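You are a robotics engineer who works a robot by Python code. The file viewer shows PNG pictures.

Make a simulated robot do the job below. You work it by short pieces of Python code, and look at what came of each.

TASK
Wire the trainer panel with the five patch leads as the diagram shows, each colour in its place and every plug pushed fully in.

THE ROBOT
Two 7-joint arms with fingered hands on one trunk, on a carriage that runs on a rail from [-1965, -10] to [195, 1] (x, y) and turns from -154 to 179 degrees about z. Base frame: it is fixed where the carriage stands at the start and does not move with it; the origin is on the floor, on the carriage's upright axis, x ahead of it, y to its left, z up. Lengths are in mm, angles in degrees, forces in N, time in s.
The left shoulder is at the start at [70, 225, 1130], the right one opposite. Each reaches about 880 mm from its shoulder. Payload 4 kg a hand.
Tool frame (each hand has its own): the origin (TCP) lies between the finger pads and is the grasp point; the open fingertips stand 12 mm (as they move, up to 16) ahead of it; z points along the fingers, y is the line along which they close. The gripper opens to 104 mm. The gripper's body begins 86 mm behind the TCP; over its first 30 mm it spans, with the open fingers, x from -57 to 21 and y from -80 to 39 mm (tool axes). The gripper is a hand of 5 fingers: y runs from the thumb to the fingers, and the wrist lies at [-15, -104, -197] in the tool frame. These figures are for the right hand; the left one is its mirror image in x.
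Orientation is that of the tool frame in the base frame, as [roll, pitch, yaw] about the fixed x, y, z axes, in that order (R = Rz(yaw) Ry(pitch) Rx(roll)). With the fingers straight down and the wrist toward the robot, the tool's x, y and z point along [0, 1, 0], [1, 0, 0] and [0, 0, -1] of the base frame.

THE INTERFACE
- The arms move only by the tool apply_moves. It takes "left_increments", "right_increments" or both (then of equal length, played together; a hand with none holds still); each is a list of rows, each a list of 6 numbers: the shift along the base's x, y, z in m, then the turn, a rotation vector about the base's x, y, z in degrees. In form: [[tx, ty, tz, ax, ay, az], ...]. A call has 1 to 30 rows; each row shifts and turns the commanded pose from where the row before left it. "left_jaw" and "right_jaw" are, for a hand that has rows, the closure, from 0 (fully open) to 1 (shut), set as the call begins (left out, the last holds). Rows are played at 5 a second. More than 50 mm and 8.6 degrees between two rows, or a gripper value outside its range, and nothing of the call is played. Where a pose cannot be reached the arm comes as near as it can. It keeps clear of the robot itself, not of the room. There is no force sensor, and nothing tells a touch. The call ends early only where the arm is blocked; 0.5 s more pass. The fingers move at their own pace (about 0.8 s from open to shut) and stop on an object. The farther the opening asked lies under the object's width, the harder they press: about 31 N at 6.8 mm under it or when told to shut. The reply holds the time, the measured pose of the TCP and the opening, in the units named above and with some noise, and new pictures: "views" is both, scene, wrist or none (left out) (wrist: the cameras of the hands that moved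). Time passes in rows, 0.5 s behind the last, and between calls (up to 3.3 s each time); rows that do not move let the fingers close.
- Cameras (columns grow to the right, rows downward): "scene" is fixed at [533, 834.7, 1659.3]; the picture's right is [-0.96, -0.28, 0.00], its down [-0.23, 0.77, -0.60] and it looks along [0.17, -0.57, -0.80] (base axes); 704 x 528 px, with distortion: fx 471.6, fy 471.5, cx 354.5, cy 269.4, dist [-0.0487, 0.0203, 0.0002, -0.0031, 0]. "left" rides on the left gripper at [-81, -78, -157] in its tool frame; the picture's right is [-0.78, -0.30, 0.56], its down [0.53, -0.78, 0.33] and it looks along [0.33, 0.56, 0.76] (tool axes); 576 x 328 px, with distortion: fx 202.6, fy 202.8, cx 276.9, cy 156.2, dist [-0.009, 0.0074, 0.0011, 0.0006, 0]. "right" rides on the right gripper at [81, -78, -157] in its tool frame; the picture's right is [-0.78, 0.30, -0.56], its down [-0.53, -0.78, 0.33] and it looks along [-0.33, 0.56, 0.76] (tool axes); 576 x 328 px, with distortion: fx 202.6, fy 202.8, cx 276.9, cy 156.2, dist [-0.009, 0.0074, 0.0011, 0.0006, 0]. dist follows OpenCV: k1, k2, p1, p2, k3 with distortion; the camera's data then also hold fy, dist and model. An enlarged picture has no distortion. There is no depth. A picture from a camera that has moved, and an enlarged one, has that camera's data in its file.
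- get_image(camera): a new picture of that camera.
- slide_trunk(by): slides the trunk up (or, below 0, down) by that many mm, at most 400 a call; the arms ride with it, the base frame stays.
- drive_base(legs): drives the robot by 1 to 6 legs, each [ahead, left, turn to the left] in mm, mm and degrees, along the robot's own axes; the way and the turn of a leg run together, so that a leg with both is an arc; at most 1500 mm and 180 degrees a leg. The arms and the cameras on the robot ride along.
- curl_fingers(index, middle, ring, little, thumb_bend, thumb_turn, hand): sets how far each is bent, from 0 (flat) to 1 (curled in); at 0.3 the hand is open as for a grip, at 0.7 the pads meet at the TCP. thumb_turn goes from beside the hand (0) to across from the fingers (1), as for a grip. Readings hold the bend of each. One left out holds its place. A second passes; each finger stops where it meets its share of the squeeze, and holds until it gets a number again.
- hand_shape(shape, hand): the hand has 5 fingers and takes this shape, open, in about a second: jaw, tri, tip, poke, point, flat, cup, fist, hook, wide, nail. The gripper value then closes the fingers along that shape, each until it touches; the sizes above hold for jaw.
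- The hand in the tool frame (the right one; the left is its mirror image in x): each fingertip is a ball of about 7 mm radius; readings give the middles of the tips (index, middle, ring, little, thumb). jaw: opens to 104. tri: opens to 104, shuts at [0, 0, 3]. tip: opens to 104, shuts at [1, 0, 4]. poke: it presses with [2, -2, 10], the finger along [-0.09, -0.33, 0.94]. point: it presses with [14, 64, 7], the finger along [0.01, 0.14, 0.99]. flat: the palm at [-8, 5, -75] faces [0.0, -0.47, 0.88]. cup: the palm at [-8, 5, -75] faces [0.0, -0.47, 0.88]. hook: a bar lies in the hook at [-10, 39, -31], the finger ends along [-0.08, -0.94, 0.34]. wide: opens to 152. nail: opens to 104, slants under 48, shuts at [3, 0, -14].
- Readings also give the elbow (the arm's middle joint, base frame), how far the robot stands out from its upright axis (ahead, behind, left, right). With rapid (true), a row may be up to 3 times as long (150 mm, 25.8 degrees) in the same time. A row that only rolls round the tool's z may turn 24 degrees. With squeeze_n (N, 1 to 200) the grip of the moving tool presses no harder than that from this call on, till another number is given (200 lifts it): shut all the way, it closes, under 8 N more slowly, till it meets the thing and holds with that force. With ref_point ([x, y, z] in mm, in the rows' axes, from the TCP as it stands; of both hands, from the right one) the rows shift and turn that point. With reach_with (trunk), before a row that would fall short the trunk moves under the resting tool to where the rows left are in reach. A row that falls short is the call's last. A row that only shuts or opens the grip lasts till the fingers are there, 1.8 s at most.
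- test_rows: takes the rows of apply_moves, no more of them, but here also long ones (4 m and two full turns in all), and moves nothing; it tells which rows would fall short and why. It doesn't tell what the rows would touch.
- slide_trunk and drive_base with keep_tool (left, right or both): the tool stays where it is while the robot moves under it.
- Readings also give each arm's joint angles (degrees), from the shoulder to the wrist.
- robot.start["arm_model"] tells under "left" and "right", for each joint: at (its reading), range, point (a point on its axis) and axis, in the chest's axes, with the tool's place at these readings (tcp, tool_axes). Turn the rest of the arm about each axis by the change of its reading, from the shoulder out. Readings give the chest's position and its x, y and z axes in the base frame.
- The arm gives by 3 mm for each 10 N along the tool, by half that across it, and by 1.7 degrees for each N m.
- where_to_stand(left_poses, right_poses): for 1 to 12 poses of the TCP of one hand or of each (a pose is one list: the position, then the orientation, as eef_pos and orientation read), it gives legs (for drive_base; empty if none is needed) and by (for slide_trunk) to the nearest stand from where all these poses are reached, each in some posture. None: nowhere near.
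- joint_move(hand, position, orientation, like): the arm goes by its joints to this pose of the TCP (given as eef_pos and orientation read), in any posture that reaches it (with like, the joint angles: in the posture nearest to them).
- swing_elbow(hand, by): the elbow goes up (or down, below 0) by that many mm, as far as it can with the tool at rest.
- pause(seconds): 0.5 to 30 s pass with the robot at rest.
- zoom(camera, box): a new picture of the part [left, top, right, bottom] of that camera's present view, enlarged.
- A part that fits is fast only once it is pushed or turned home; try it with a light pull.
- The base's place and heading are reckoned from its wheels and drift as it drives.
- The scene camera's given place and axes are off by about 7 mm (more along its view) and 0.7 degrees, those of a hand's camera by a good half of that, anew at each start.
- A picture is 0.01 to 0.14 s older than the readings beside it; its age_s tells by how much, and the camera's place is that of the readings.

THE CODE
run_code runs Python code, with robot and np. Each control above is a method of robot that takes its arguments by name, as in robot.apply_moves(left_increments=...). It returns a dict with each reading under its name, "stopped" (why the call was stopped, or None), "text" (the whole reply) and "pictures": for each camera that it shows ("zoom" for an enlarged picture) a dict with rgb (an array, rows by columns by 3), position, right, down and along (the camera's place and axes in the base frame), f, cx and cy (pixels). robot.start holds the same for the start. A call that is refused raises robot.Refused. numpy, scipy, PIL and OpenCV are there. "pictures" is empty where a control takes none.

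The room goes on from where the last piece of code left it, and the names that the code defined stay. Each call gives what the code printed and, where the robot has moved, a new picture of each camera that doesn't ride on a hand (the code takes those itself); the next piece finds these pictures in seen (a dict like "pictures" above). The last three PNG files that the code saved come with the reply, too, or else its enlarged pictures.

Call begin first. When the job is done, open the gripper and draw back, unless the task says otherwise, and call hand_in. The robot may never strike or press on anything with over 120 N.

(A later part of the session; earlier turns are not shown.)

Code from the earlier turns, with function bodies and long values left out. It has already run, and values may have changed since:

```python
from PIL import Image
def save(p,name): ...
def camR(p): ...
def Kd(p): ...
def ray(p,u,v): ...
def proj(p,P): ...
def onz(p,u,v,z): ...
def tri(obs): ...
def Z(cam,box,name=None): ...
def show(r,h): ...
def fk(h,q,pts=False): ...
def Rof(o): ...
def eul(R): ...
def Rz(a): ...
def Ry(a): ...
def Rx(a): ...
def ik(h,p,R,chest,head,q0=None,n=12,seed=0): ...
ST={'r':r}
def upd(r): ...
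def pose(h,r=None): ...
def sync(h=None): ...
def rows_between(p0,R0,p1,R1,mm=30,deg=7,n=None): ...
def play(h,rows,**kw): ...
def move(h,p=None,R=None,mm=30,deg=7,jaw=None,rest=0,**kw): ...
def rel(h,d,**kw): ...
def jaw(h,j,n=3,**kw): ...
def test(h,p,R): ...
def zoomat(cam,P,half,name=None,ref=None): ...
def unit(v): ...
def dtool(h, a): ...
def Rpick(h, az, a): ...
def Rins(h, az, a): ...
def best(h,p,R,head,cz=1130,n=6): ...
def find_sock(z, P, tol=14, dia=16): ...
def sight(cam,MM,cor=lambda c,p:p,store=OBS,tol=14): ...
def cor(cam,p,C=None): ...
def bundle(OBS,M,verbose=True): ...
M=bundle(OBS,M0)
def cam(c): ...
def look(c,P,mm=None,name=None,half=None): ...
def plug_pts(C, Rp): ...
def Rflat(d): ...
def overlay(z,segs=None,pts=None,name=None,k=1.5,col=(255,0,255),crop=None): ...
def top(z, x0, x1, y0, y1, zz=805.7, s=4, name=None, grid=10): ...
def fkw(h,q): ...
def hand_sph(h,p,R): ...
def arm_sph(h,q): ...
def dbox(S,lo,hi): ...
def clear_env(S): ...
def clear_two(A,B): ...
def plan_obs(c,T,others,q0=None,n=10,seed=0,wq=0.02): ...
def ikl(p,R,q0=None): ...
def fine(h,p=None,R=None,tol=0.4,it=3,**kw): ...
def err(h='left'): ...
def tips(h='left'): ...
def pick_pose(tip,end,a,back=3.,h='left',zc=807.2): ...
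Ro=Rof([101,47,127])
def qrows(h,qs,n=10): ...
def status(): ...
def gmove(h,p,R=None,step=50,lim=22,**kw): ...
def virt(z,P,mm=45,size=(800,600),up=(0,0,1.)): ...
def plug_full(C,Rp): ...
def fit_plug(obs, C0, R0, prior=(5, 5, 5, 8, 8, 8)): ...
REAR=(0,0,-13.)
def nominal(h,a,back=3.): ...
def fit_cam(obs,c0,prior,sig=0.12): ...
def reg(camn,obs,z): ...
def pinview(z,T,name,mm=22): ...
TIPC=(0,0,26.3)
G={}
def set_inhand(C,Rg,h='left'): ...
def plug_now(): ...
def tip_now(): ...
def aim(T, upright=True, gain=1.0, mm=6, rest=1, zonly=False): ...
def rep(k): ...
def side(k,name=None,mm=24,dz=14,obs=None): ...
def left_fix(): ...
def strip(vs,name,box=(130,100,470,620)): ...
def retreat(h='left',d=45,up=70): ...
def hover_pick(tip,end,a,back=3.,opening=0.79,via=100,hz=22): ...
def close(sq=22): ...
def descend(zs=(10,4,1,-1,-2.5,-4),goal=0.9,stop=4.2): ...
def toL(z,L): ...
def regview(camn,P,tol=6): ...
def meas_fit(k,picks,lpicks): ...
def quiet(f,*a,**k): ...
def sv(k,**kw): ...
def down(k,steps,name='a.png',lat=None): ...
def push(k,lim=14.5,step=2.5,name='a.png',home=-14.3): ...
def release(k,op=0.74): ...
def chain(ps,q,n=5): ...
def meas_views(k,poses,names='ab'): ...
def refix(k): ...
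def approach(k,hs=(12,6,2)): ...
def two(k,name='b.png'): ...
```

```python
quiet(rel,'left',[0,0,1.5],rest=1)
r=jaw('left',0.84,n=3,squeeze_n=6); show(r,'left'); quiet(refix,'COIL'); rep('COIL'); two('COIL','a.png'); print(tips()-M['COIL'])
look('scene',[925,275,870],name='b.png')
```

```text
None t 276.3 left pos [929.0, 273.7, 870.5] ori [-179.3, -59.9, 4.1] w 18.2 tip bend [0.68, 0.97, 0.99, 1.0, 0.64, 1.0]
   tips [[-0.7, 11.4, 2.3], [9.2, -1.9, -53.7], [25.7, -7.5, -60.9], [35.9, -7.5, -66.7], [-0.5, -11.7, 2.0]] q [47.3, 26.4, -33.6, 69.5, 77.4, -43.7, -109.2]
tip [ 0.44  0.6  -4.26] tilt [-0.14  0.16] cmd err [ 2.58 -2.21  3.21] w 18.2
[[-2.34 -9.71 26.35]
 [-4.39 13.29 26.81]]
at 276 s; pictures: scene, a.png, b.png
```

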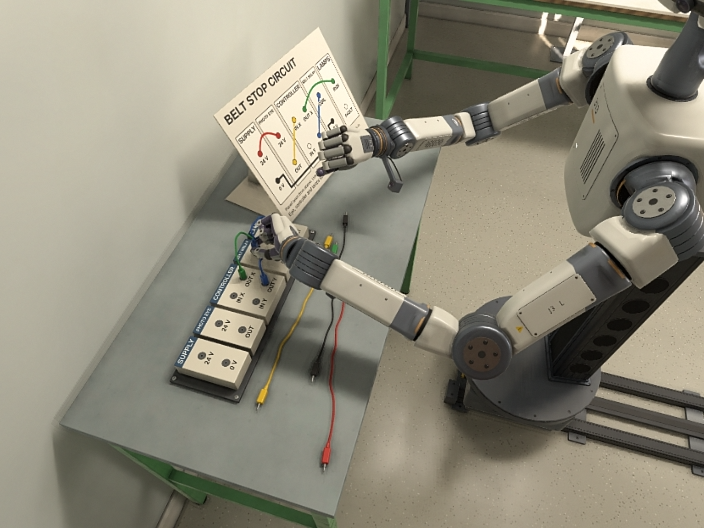

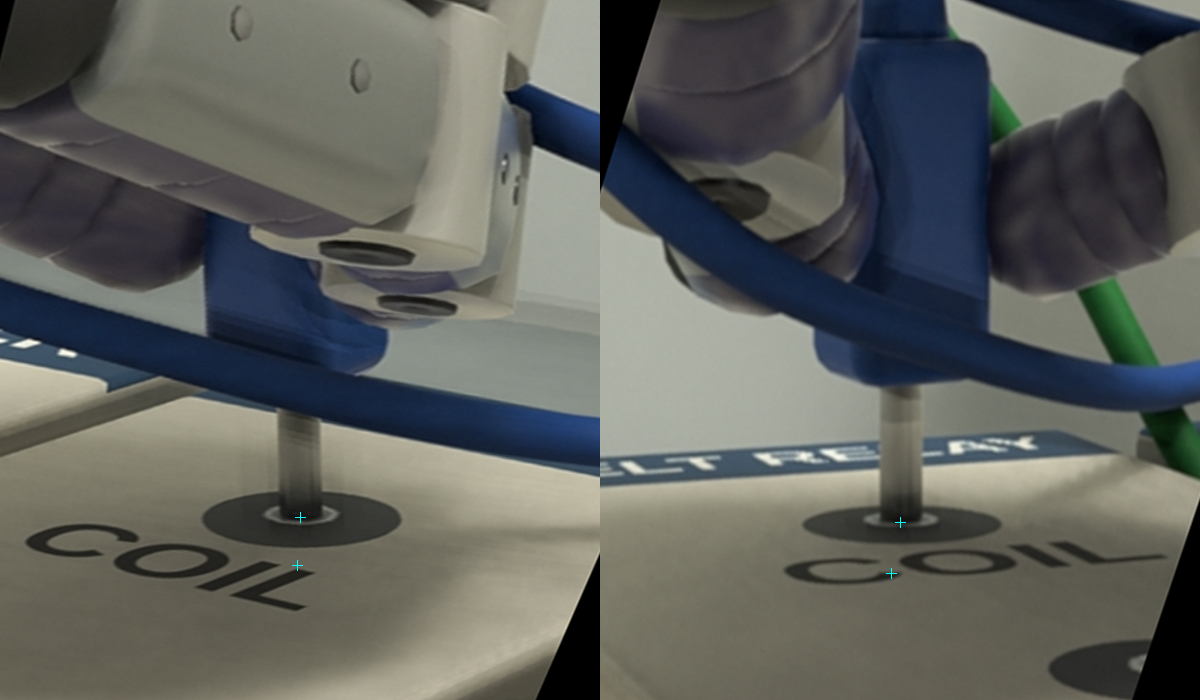

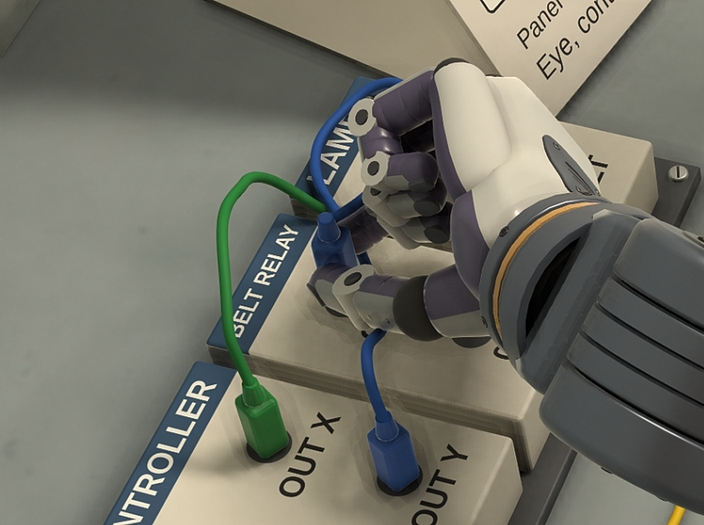

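```python
r=jaw('left',0.79,n=3); 
quiet(rel,'left',[4.3,-1.3,0.5],mm=2,rest=1); print(tips()-M['COIL'])
quiet(refix,'COIL'); two('COIL','a.png')
close(22); print(tips()-M['COIL']); quiet(refix,'COIL'); two('COIL','b.png'); rep('COIL')
```

```text
[[  2.35 -18.07  23.86]
 [ -0.29  15.32  24.39]]
width 14.4 11.3 [-0.7 11.4  3.6 -0.4 -9.9  2.8]
[[  1.58 -12.12  23.6 ]
 [ -0.7    9.06  24.39]]
tip [ 4.34 -0.43 -4.08] tilt [-0.16  0.05] cmd err [ 1.08 -3.41  0.61] w 11.3
at 281 s; pictures: scene, a.png, b.png
```

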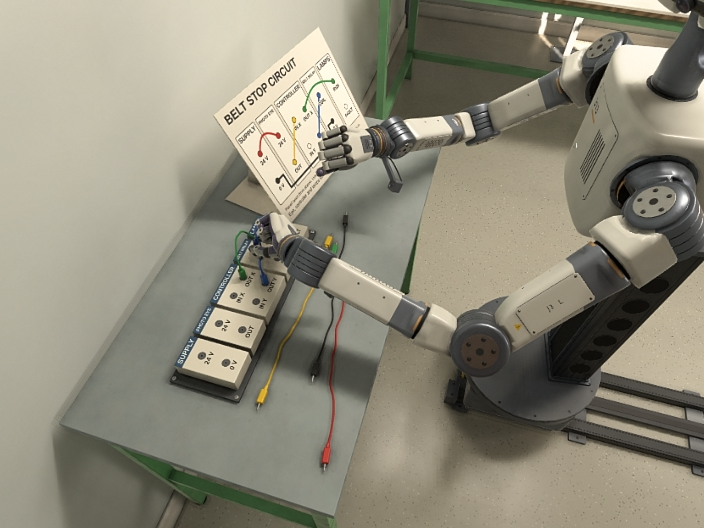

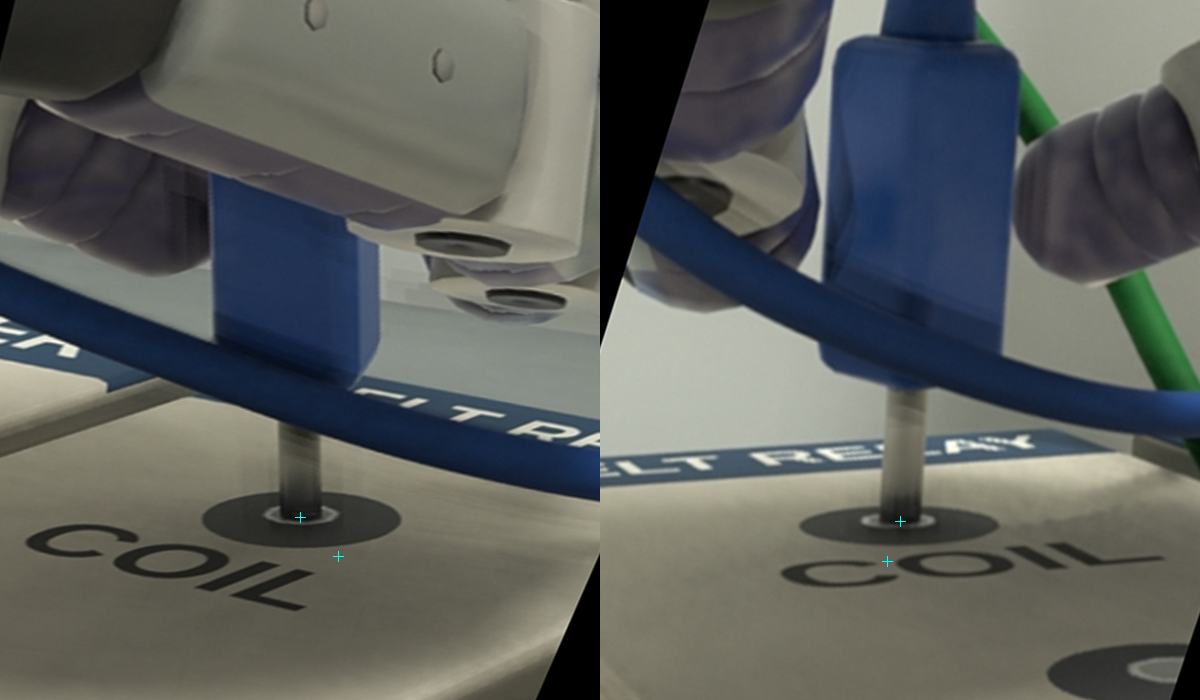

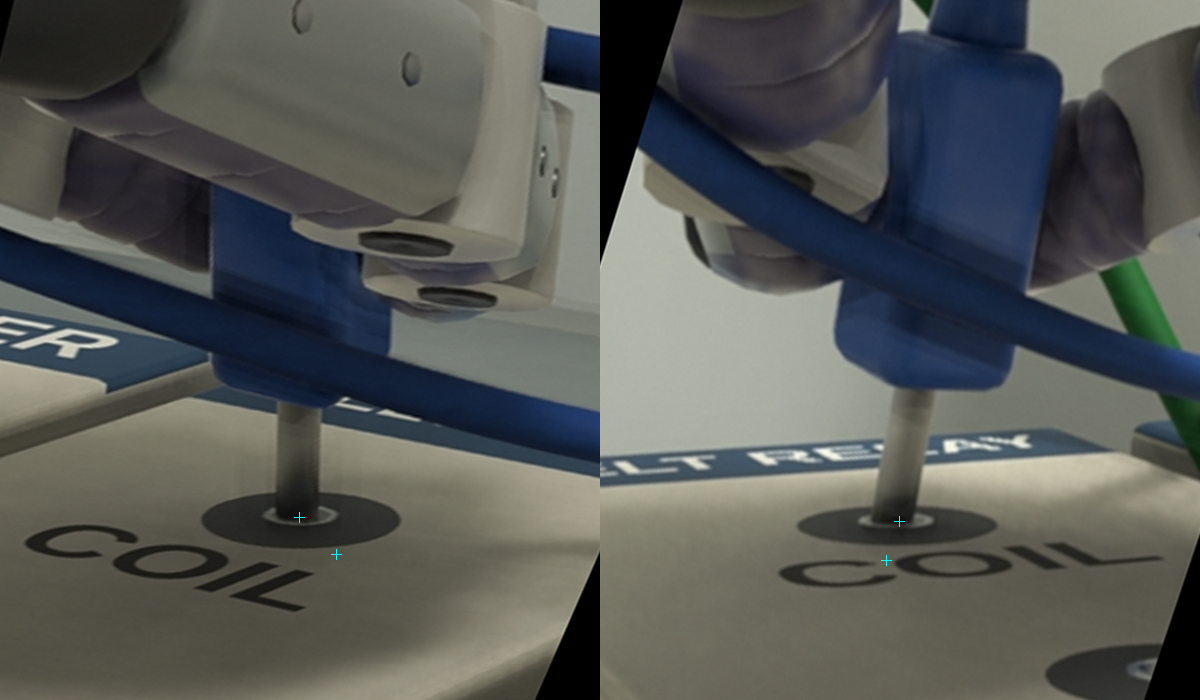

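```python
quiet(rel,'left',[2.6,2.5,0],mm=1.5,rest=1); quiet(refix,'COIL'); rep('COIL'); two('COIL','a.png'); print(tips()-M['COIL'])
```

```text
tip [ 6.82  1.21 -3.54] tilt [-0.16 -0.04] cmd err [ 1.58 -4.81  1.51] w 11.2
[[  4.69 -11.02  24.52]
 [  2.39  10.16  25.27]]
at 282 s; pictures: scene, a.png
```

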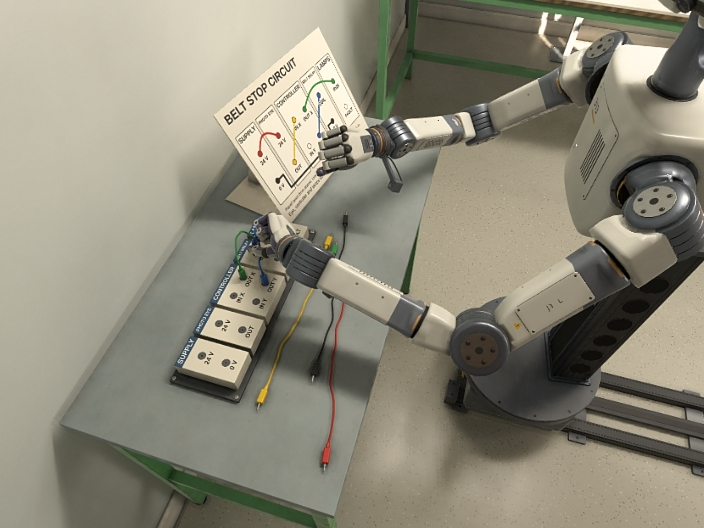

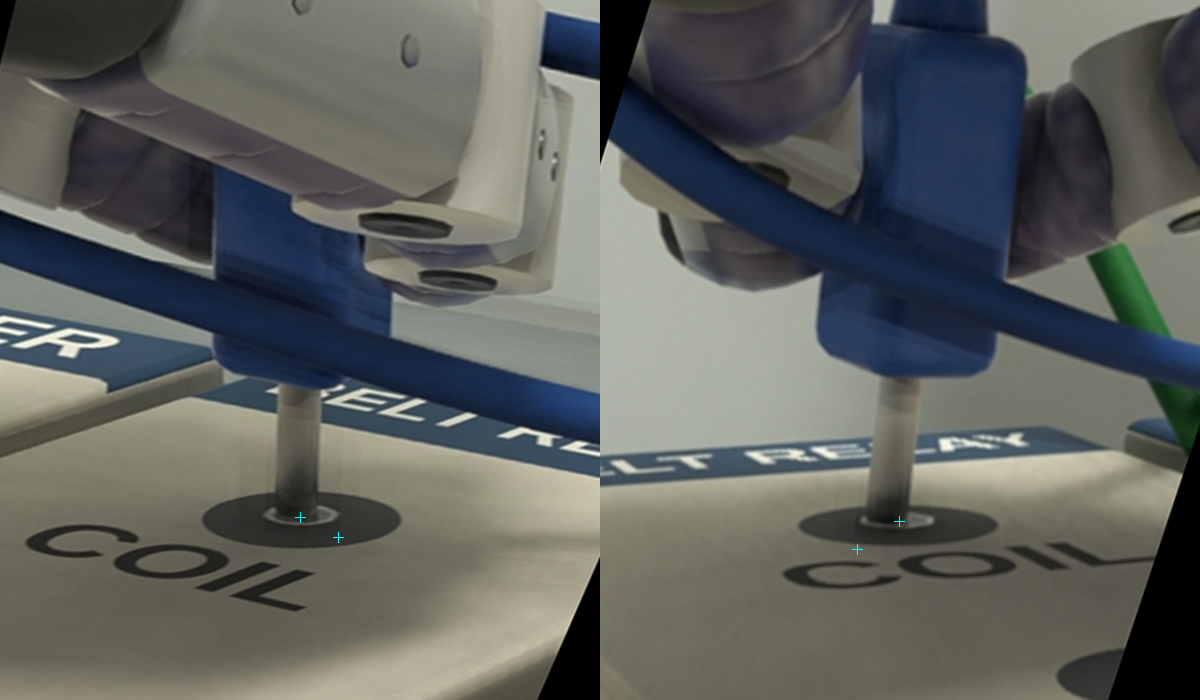

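```python
k='COIL'; L=G['L']; G['mv']=[toL(sv(k),L)]; G['Lv']=virt(L,M[k]+[0,0,14],24,size=(600,700))
meas_fit(k,[[(296,519,(0,0,24.7)),(298,392,(0,0,14.3))]],[(288,520,(0,0,24.7)),(298,385,(0,0,14.0)),(339,36,REAR)])
quiet(aim,M[k]+[0,0,-3.5],upright=True,mm=1.5); quiet(refix,k); rep(k); two(k,'b.png'); print(tips()-M[k])
```

```text
res [0.73 0.2  0.28 0.38 0.99]
tip [ 0.29  1.13 -2.85] tilt [2.24 5.13] cmd err [ 1.58 -4.81  1.51] w 11.2
tip [ 0.36 -0.15 -2.61] tilt [0.1  0.07] cmd err [ 0.7  -3.55  3.13] w 10.9
[[ 4.61 -8.4  26.27]
 [ 2.3  12.77 25.24]]
at 283 s; pictures: scene, a.png, b.png
```

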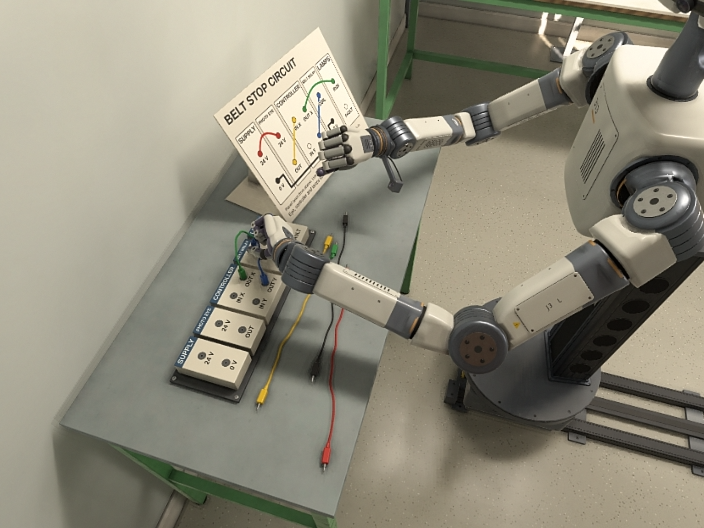

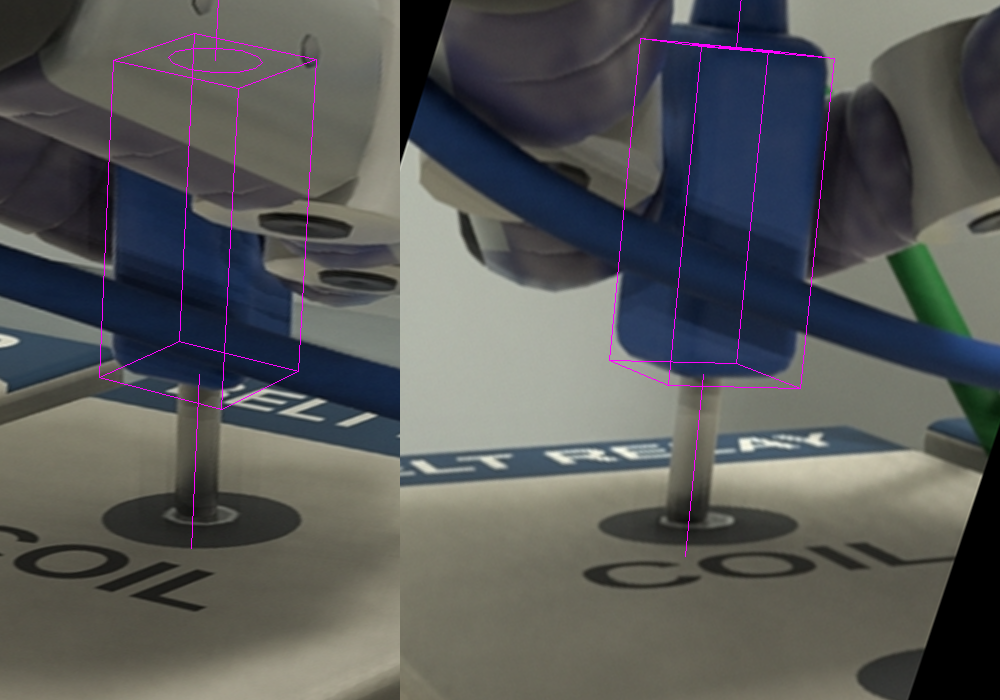

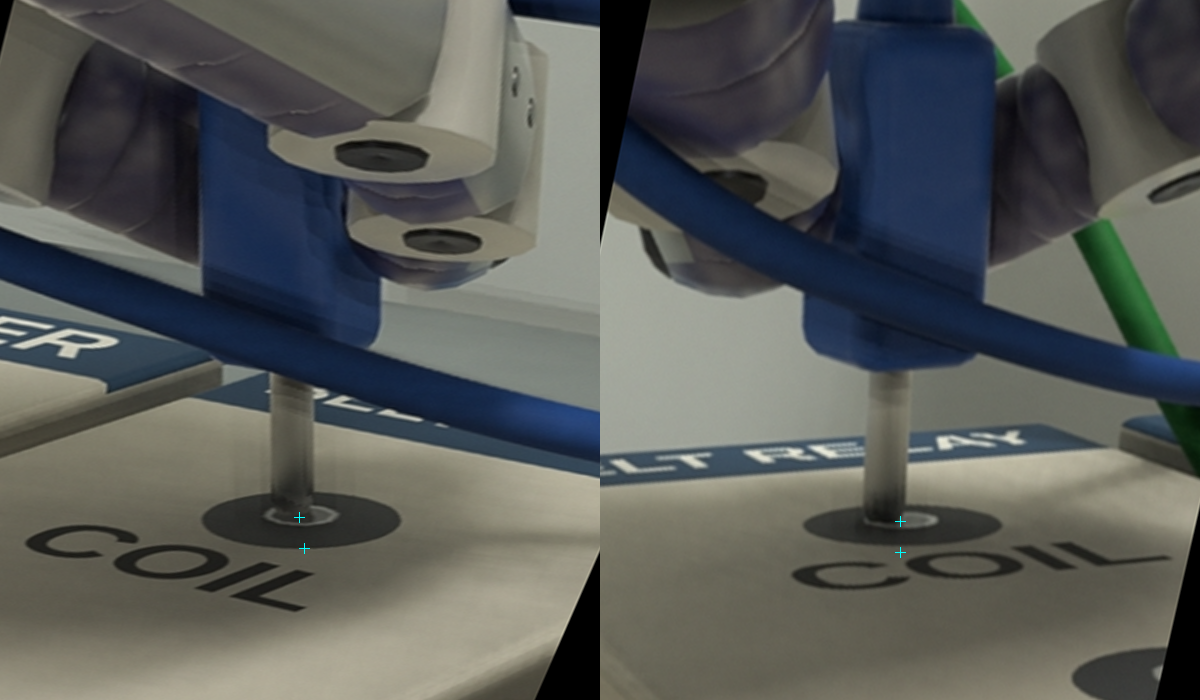

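```python
quiet(rel,'left',[0,-1.3,-2.5],mm=1.5,rest=1); quiet(rel,'left',[0,0,-2.5],mm=1.5,rest=1); quiet(refix,k); rep(k); two(k,'a.png')
quiet(rel,'left',[0,0,-2.5],mm=1.5,rest=1); quiet(refix,k); rep(k); two(k,'b.png'); print(np.array(ST['r']['left_fingertips'])[[0,4]].ravel())
```

```text
tip [-0.75 -1.51 -6.57] tilt [0.14 0.14] cmd err [ 1.4  -4.65  4.03] w 10.9
tip [-0.18 -1.68 -9.23] tilt [0.11 0.05] cmd err [ 0.6  -3.85  4.63] w 10.9
[-0.7 11.4  3.6  1.2 -9.6  1.8]
at 285 s; pictures: scene, a.png, b.png
```

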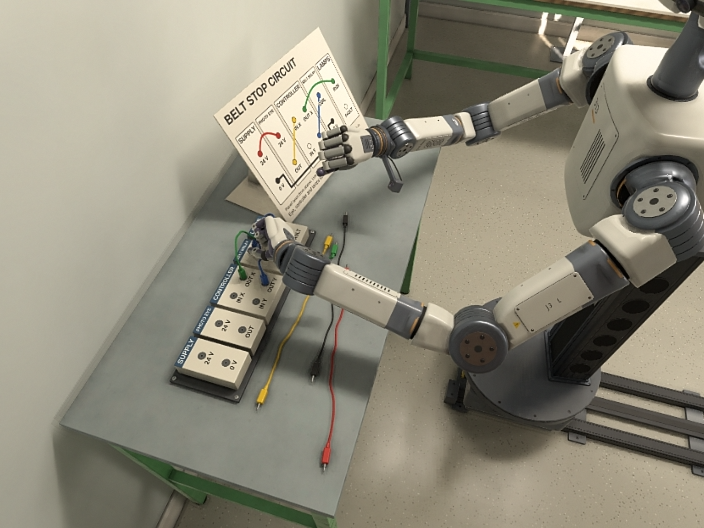

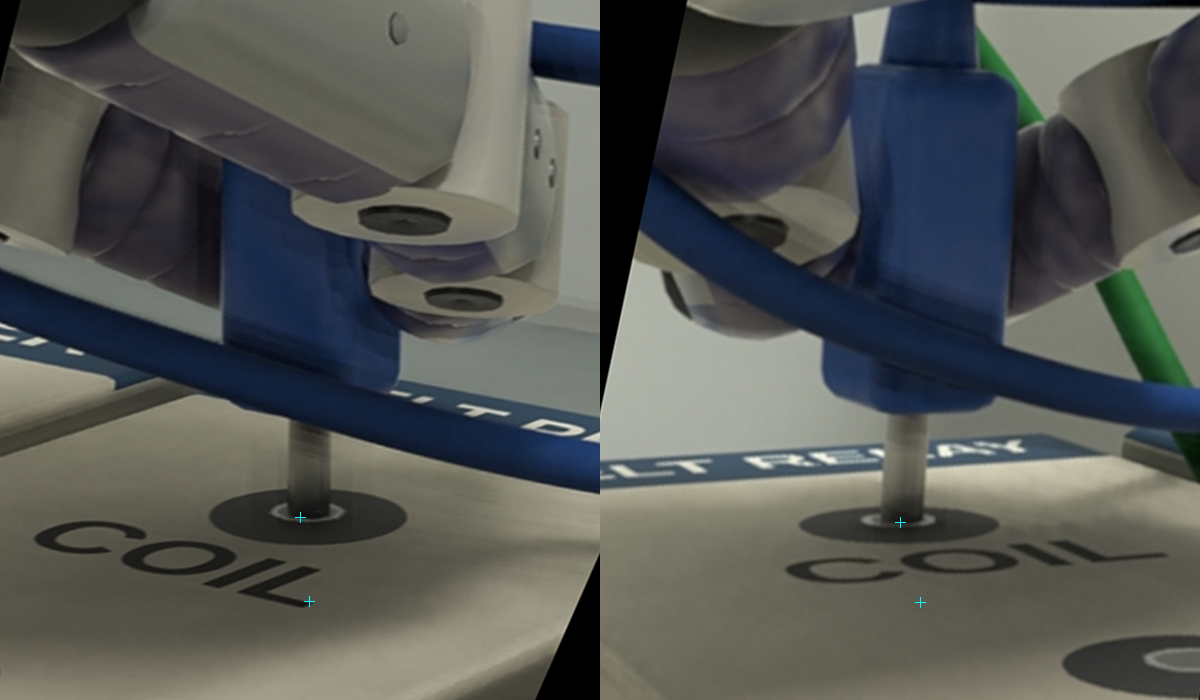

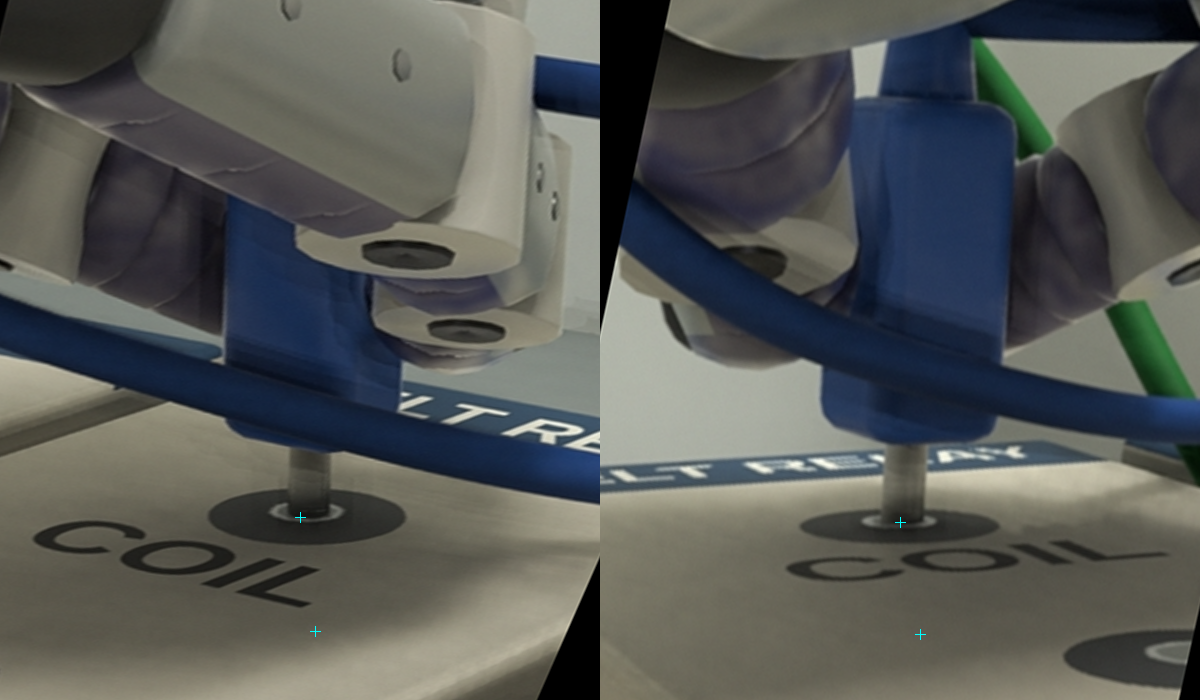

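```python
quiet(rel,'left',[0,0.5,0],rest=0); push(k,lim=16); quiet(refix,k); rep(k); two(k,'b.png')
```

```text
tip [  0.6   -1.33 -11.73] tilt [ 0.23 -0.04] cmd err [ 1.3  -3.95  4.63] w 10.9
tip [  0.93  -1.06 -11.54] tilt [0.3  0.09] cmd err [ 1.6  -3.75  7.33] w 10.9
tip [  1.07  -1.48 -12.63] tilt [ 0.55 -0.13] cmd err [ 1.6  -4.05  8.73] w 10.9
tip [  1.12  -2.47 -13.43] tilt [ 0.65 -0.11] cmd err [ 1.6  -5.05 10.43] w 10.9
tip [  2.43  -2.14 -15.52] tilt [ 0.48 -0.26] cmd err [ 3.   -4.65 10.83] w 10.9
tip [  0.96  -1.12 -16.34] tilt [ 0.74 -0.04] cmd err [ 1.4  -3.75 12.53] w 10.9
tip [  1.66  -0.82 -20.64] tilt [ 0.74 -0.04] cmd err [ 2.1  -3.45 10.73] w 10.9
tip [  1.66  -1.06 -20.92] tilt [ 0.89 -0.27] cmd err [ 2.   -3.55 12.93] w 10.9
bottomed
[-0.7 11.4  3.6  4.3 -9.1  1.1]
tip [ -0.86  -0.79 -20.1 ] tilt [ 0.86 -0.22] cmd err [ 2.   -3.55 12.93] w 10.9
at 291 s; pictures: scene, a.png, b.png
```

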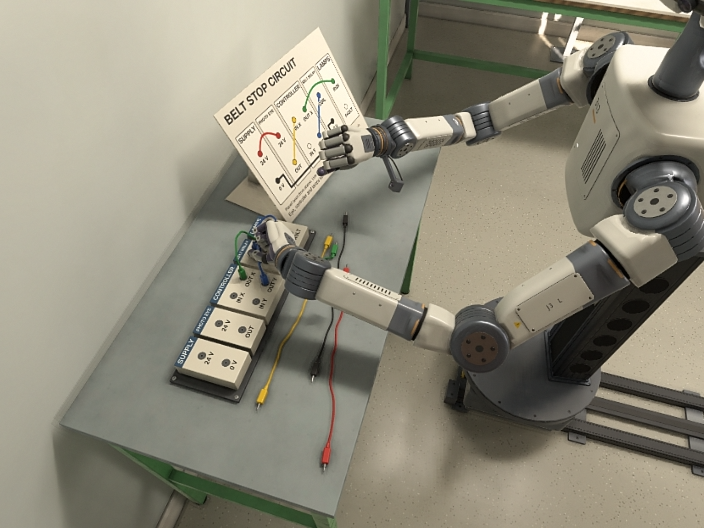

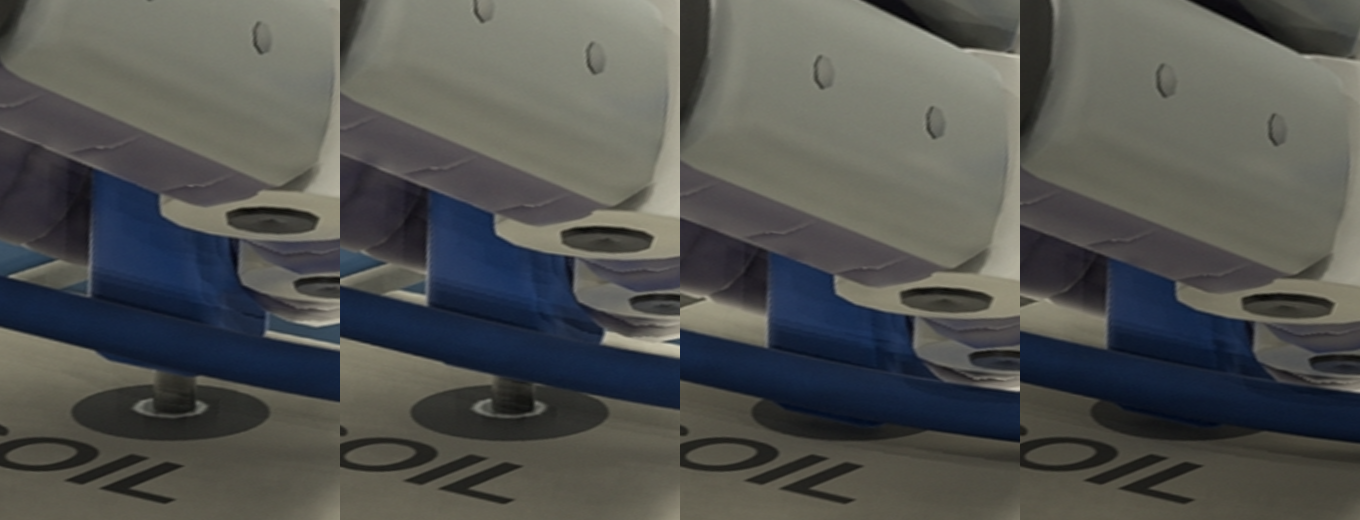

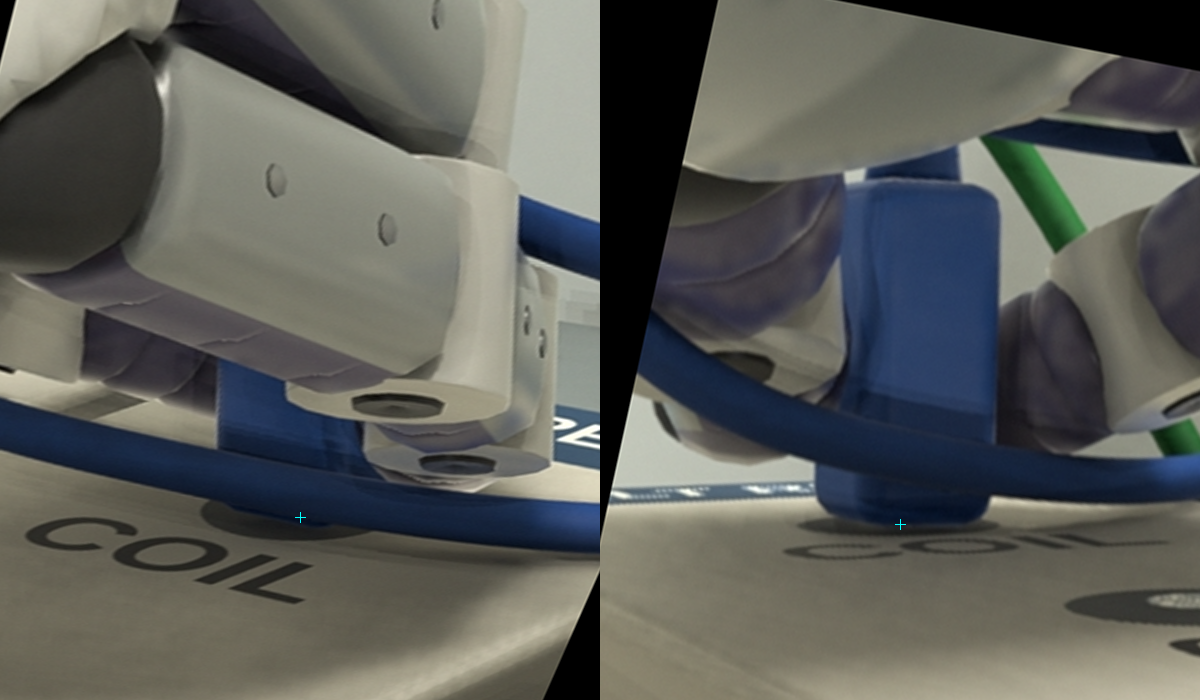

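```python
release(k,op=0.76); quiet(rel,'left',[-40,0,20],mm=10); save(cam('left'),'b.png'); save(virt(look('right',[910,260,890],mm=200),[910,260,890],130),'c.png')
```

```text
tip [ -1.34  -1.54 -17.76] tilt [-0.02  0.03] cmd err [ 2.   -4.45  2.8 ] w 10.9
tip [ -1.65  -0.96 -15.26] tilt [-0.26  0.2 ] cmd err [ 1.8  -3.95  2.3 ] w 10.9
at 300 s; pictures: scene, a.png, b.png, c.png
```

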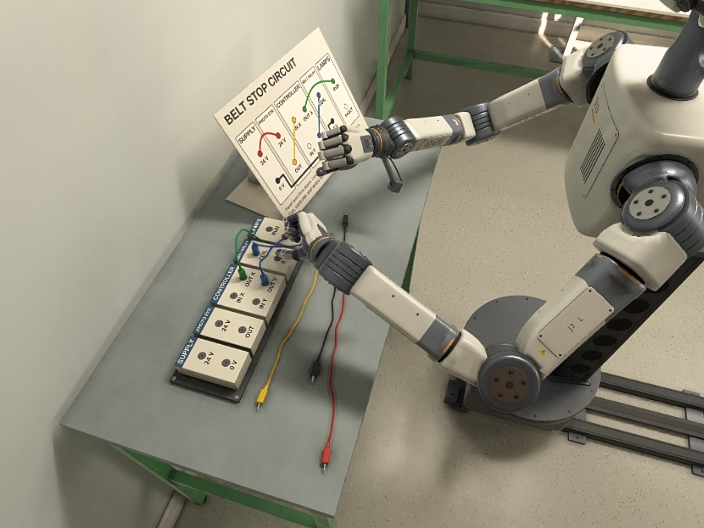

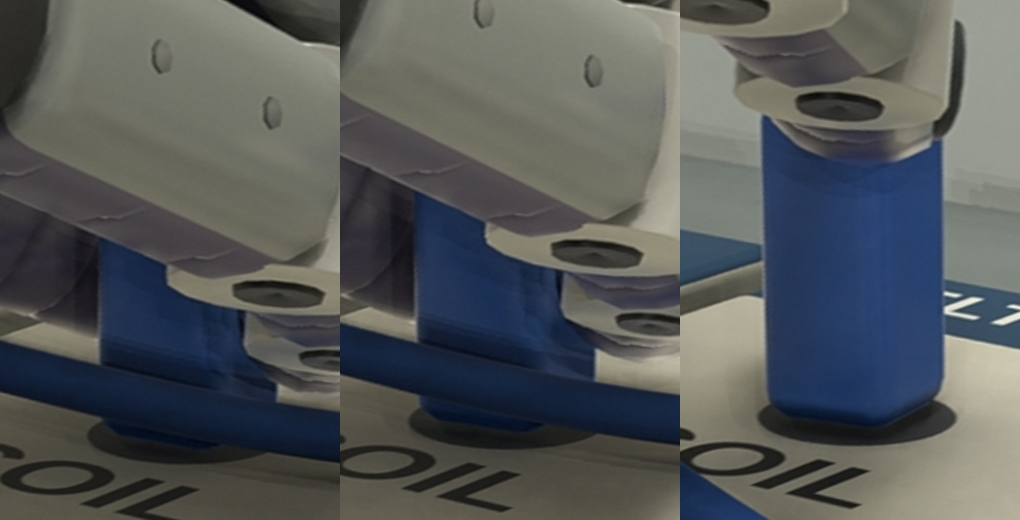

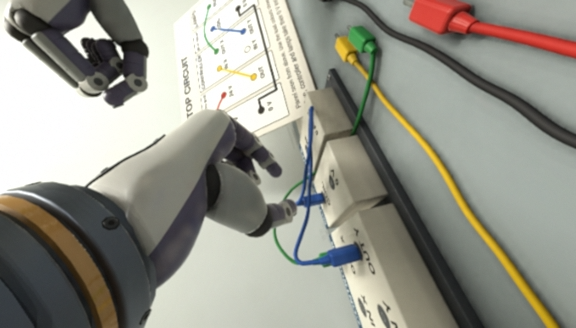

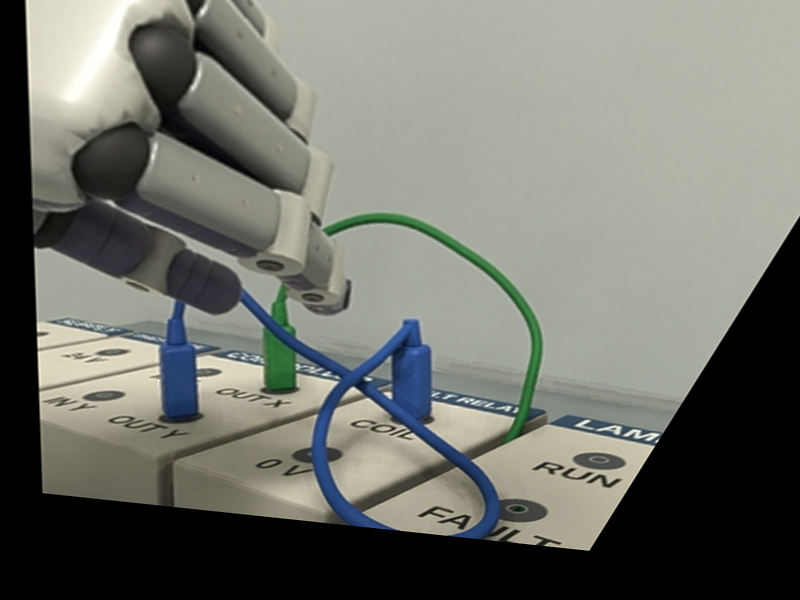

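```python
quiet(gmove,'left',[780,330,990],mm=20); quiet(gmove,'left',[720,560,1040],Rins('left',-70,0.01),mm=25,step=70)
zb=look('scene',[850,230,830],half=75,name='a.png'); zb=look('scene',[770,190,806],half=65); top(zb,700,860,60,290,name='b.png',s=4)
save(virt(look('right',[880,240,860],mm=250),[880,240,860],130),'c.png')
```

```text
at 310 s; pictures: scene, a.png, b.png, c.png
```

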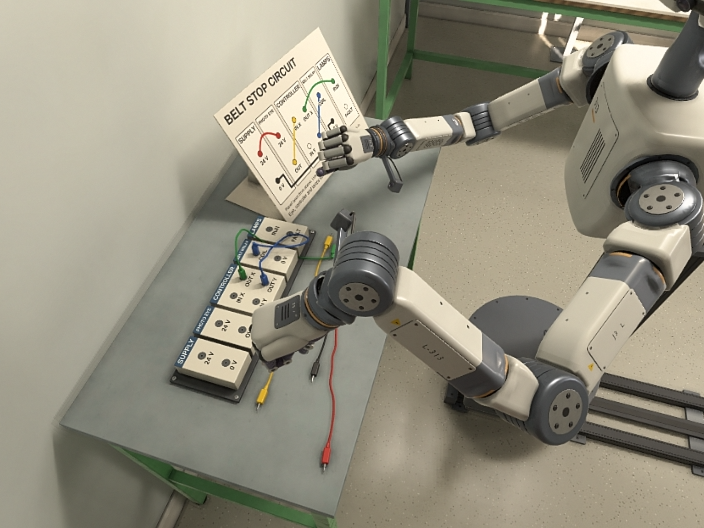

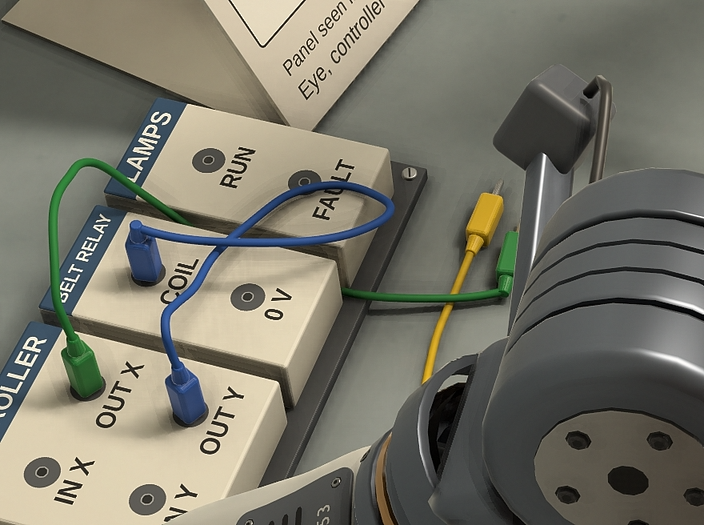

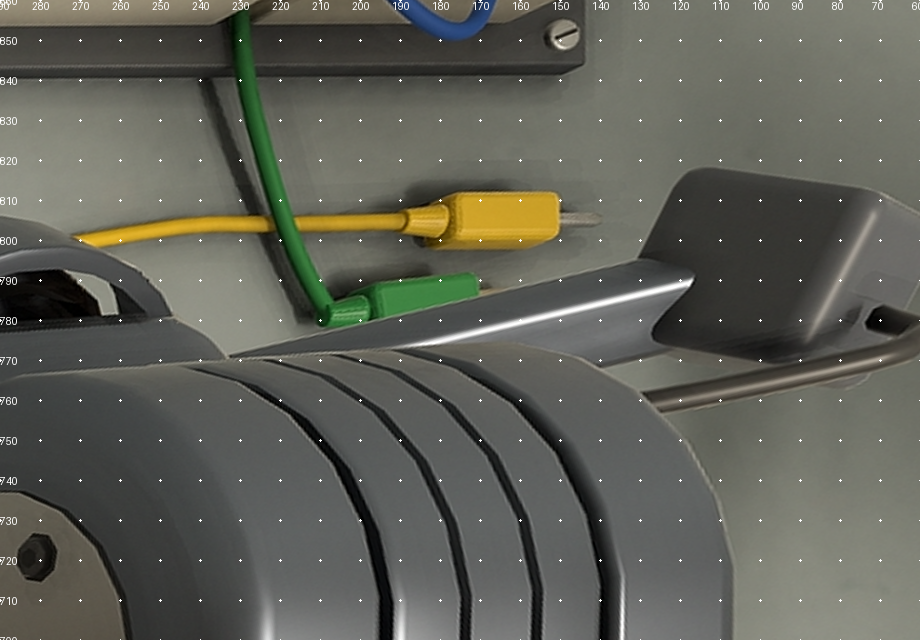

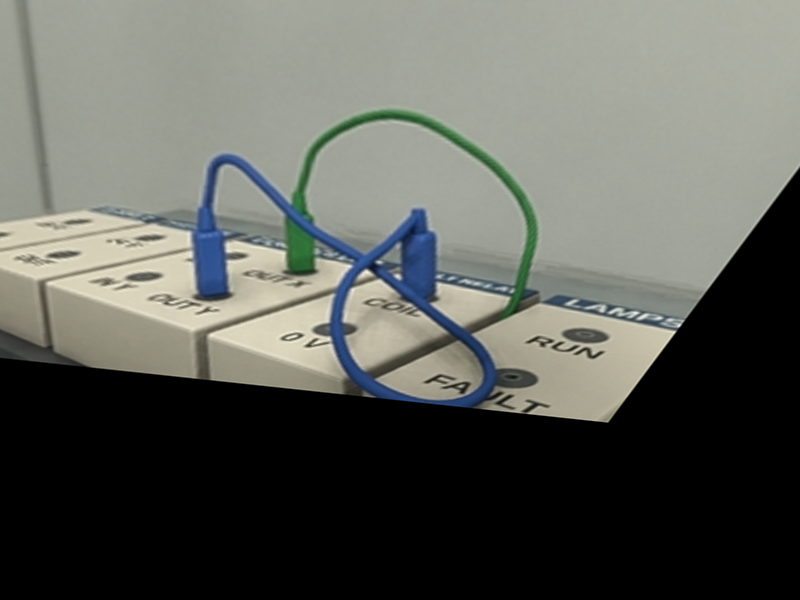

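```python
PARK=([800,-70,1150],Ro)
quiet(gmove,'right',[790,80,1130],Ro,mm=30); quiet(gmove,'right',*PARK,mm=30); print(status(),ST['r']['right_joint angles'])
aA=-61
pp,Rp=pick_pose(np.array([794,64.25]),np.array([781.75,113.25]),aA)
Bq=arm_sph('right',np.array(ST['r']['right_joint angles']))
chain([(pp+[0,0,120],Rp),(pp,Rp),(pp+[0,0,100],Rp),([790,220,980],Rins('left',5,aA)),(M['R0V']+[0,0,20],Rins('left',5,aA))],np.array(ST['r']['left_joint angles']))
print(test('left',pp+[0,0,120],Rp))
```

```text
{'L': np.float64(268.0), 'R': np.float64(211.0), 'LR': np.float64(483.0)} [52.5, 63.3, -46.9, 117.5, 46.6, 2.9, -16.5]
[786.  96. 930.] [ 71.  33. -72. 104.  45. -67.  87.] env 205.0 LR 125.0 cam [ 711.   86. 1105.]
[786.  96. 810.] [ 49.  28. -62.  98.  30. -61.  79.] env 112.0 LR 186.0 cam [711.  83. 987.]
[786.  96. 910.] [ 67.  32. -70. 104.  42. -66.  86.] env 189.0 LR 127.0 cam [ 707.   81. 1089.]
[790 220 980] [ 61.  54. -62. 113.  60. -35. -54.] env 153.0 LR 249.0 cam [604. 284. 981.]
[884. 272. 862.] [  44.   37.  -43.   82.   80.  -34. -101.] env 38.0 LR 352.0 cam [700. 336. 866.]
every row is in reach
left fingertips at the last pose, as now bent (base frame): [[808.0, 96.0, 930.0], [777.0, 122.0, 970.0], [769.0, 138.0, 969.0], [765.0, 151.0, 970.0], [768.0, 86.0, 931.0]]
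at 316 s; pictures: scene
```

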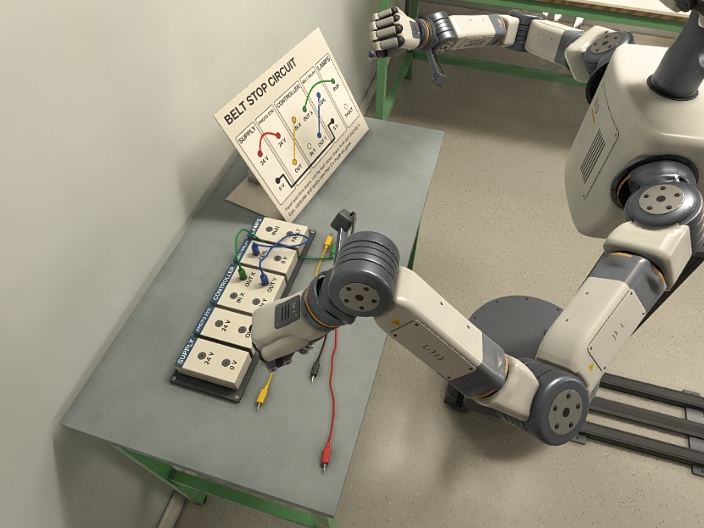

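```python
quiet(gmove,'left',[730,250,1000],Rp,mm=25,step=80)
hover_pick((794,64.25),(781.75,113.25),aA,via=110,hz=20)
```

```text
off target left [ 2.73 -4.06  4.83] 0.4 | clock: 323.0
  off target left [ 1.76 -4.32  2.26] 0.4 | clock: 324.0
  off target left [ 2.2  -3.18  4.09] 0.4 | clock: 325.1
  off target left [ 1.7  -3.48  3.09] 0.4 | clock: 326.7
  off target left [ 1.49 -4.35  2.19] 0.4 | clock: 327.5
meas-target [-0.2  -0.88 22.19] [-0.01 -0.36  0.06] [35.8, 16.7, -39.0, 100.2, 23.2, -72.4, 60.6] 17.7 {'L': np.float64(100.0), 'R': np.float64(211.0), 'LR': np.float64(171.0)}
at 328 s; pictures: scene, a.png, b.png
```

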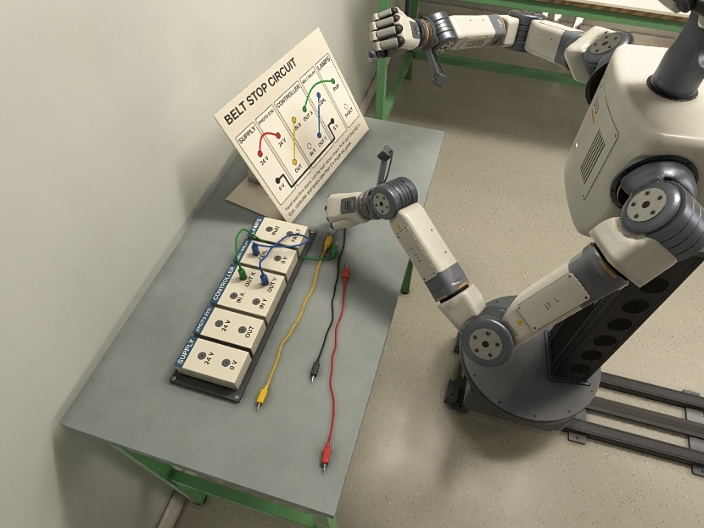

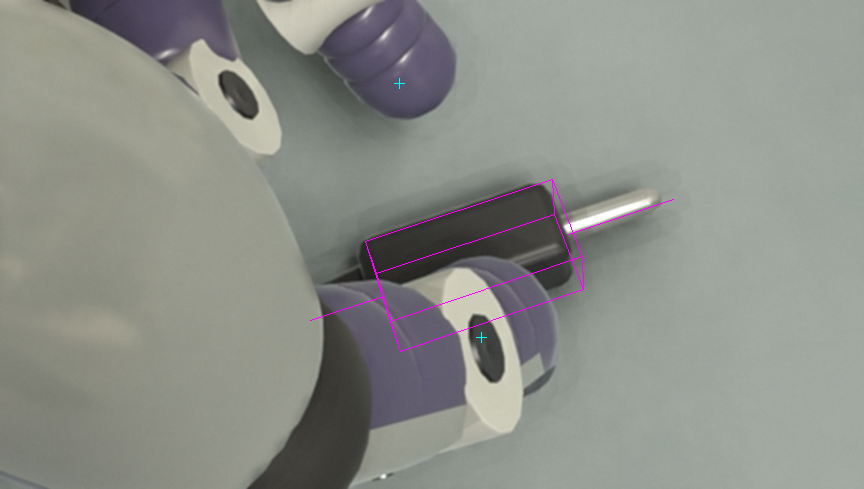

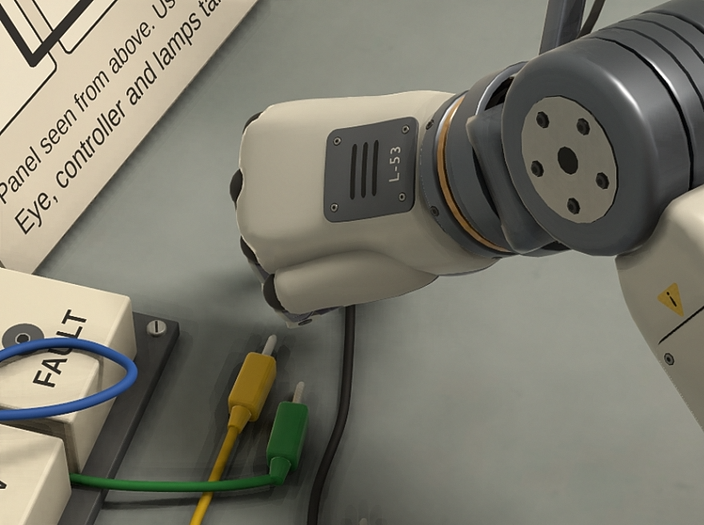

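```python
def descend(goal=0.0):
    pp=G['pp']; e0=[]
    for dz in (10,4):
        G['off']=G['off']-0.7*(pose('left')[0]-pp)*[1,1,0]
        quiet(move,'left',pp+G['off']+[0,0,dz],mm=4,rest=1); e0.append(err()[0][2])
    b=np.mean(e0); dz=min(4,2-b)
    for i in range(6):
        quiet(move,'left',pp+G['off']+[0,0,dz],mm=3,rest=1); e=err()[0][2]-b; m=pose('left')[0]-pp
        print(round(dz,1),'meas-target',m,'excess',round(e,1),'tips z',tips()[:,2])
        if m[2]<goal or e>2.2: break
        dz-=1.5
    if e>2: quiet(rel,'left',[0,0,e-1.5],rest=1); print('eased',pose('left')[0]-pp,tips()[:,2])
G['pp']=G['pp']+[-0.3,1.2,0]
descend(); look('left',G['pp'],name='a.png'); close(18); look('left',G['pp'],name='b.png'); print(tips())
```

```text
-1.0 meas-target [0.7  0.72 3.59] excess 1.6 tips z [810.07 811.22]
-2.5 meas-target [ 0.6  -0.58  1.29] excess 0.8 tips z [808.21 808.65]
-4.0 meas-target [-0.2   0.62  2.29] excess 3.3 tips z [809.11 810.36]
eased [-0.3   0.52  2.29] [809.11 810.36]
width 7.5 6.3 [ -0.8   9.1   4.2  -0.3 -12.9   3.4]
[[795.22  98.08 808.88]
 [773.68  93.5  809.17]]
at 335 s; pictures: scene, a.png, b.png
```

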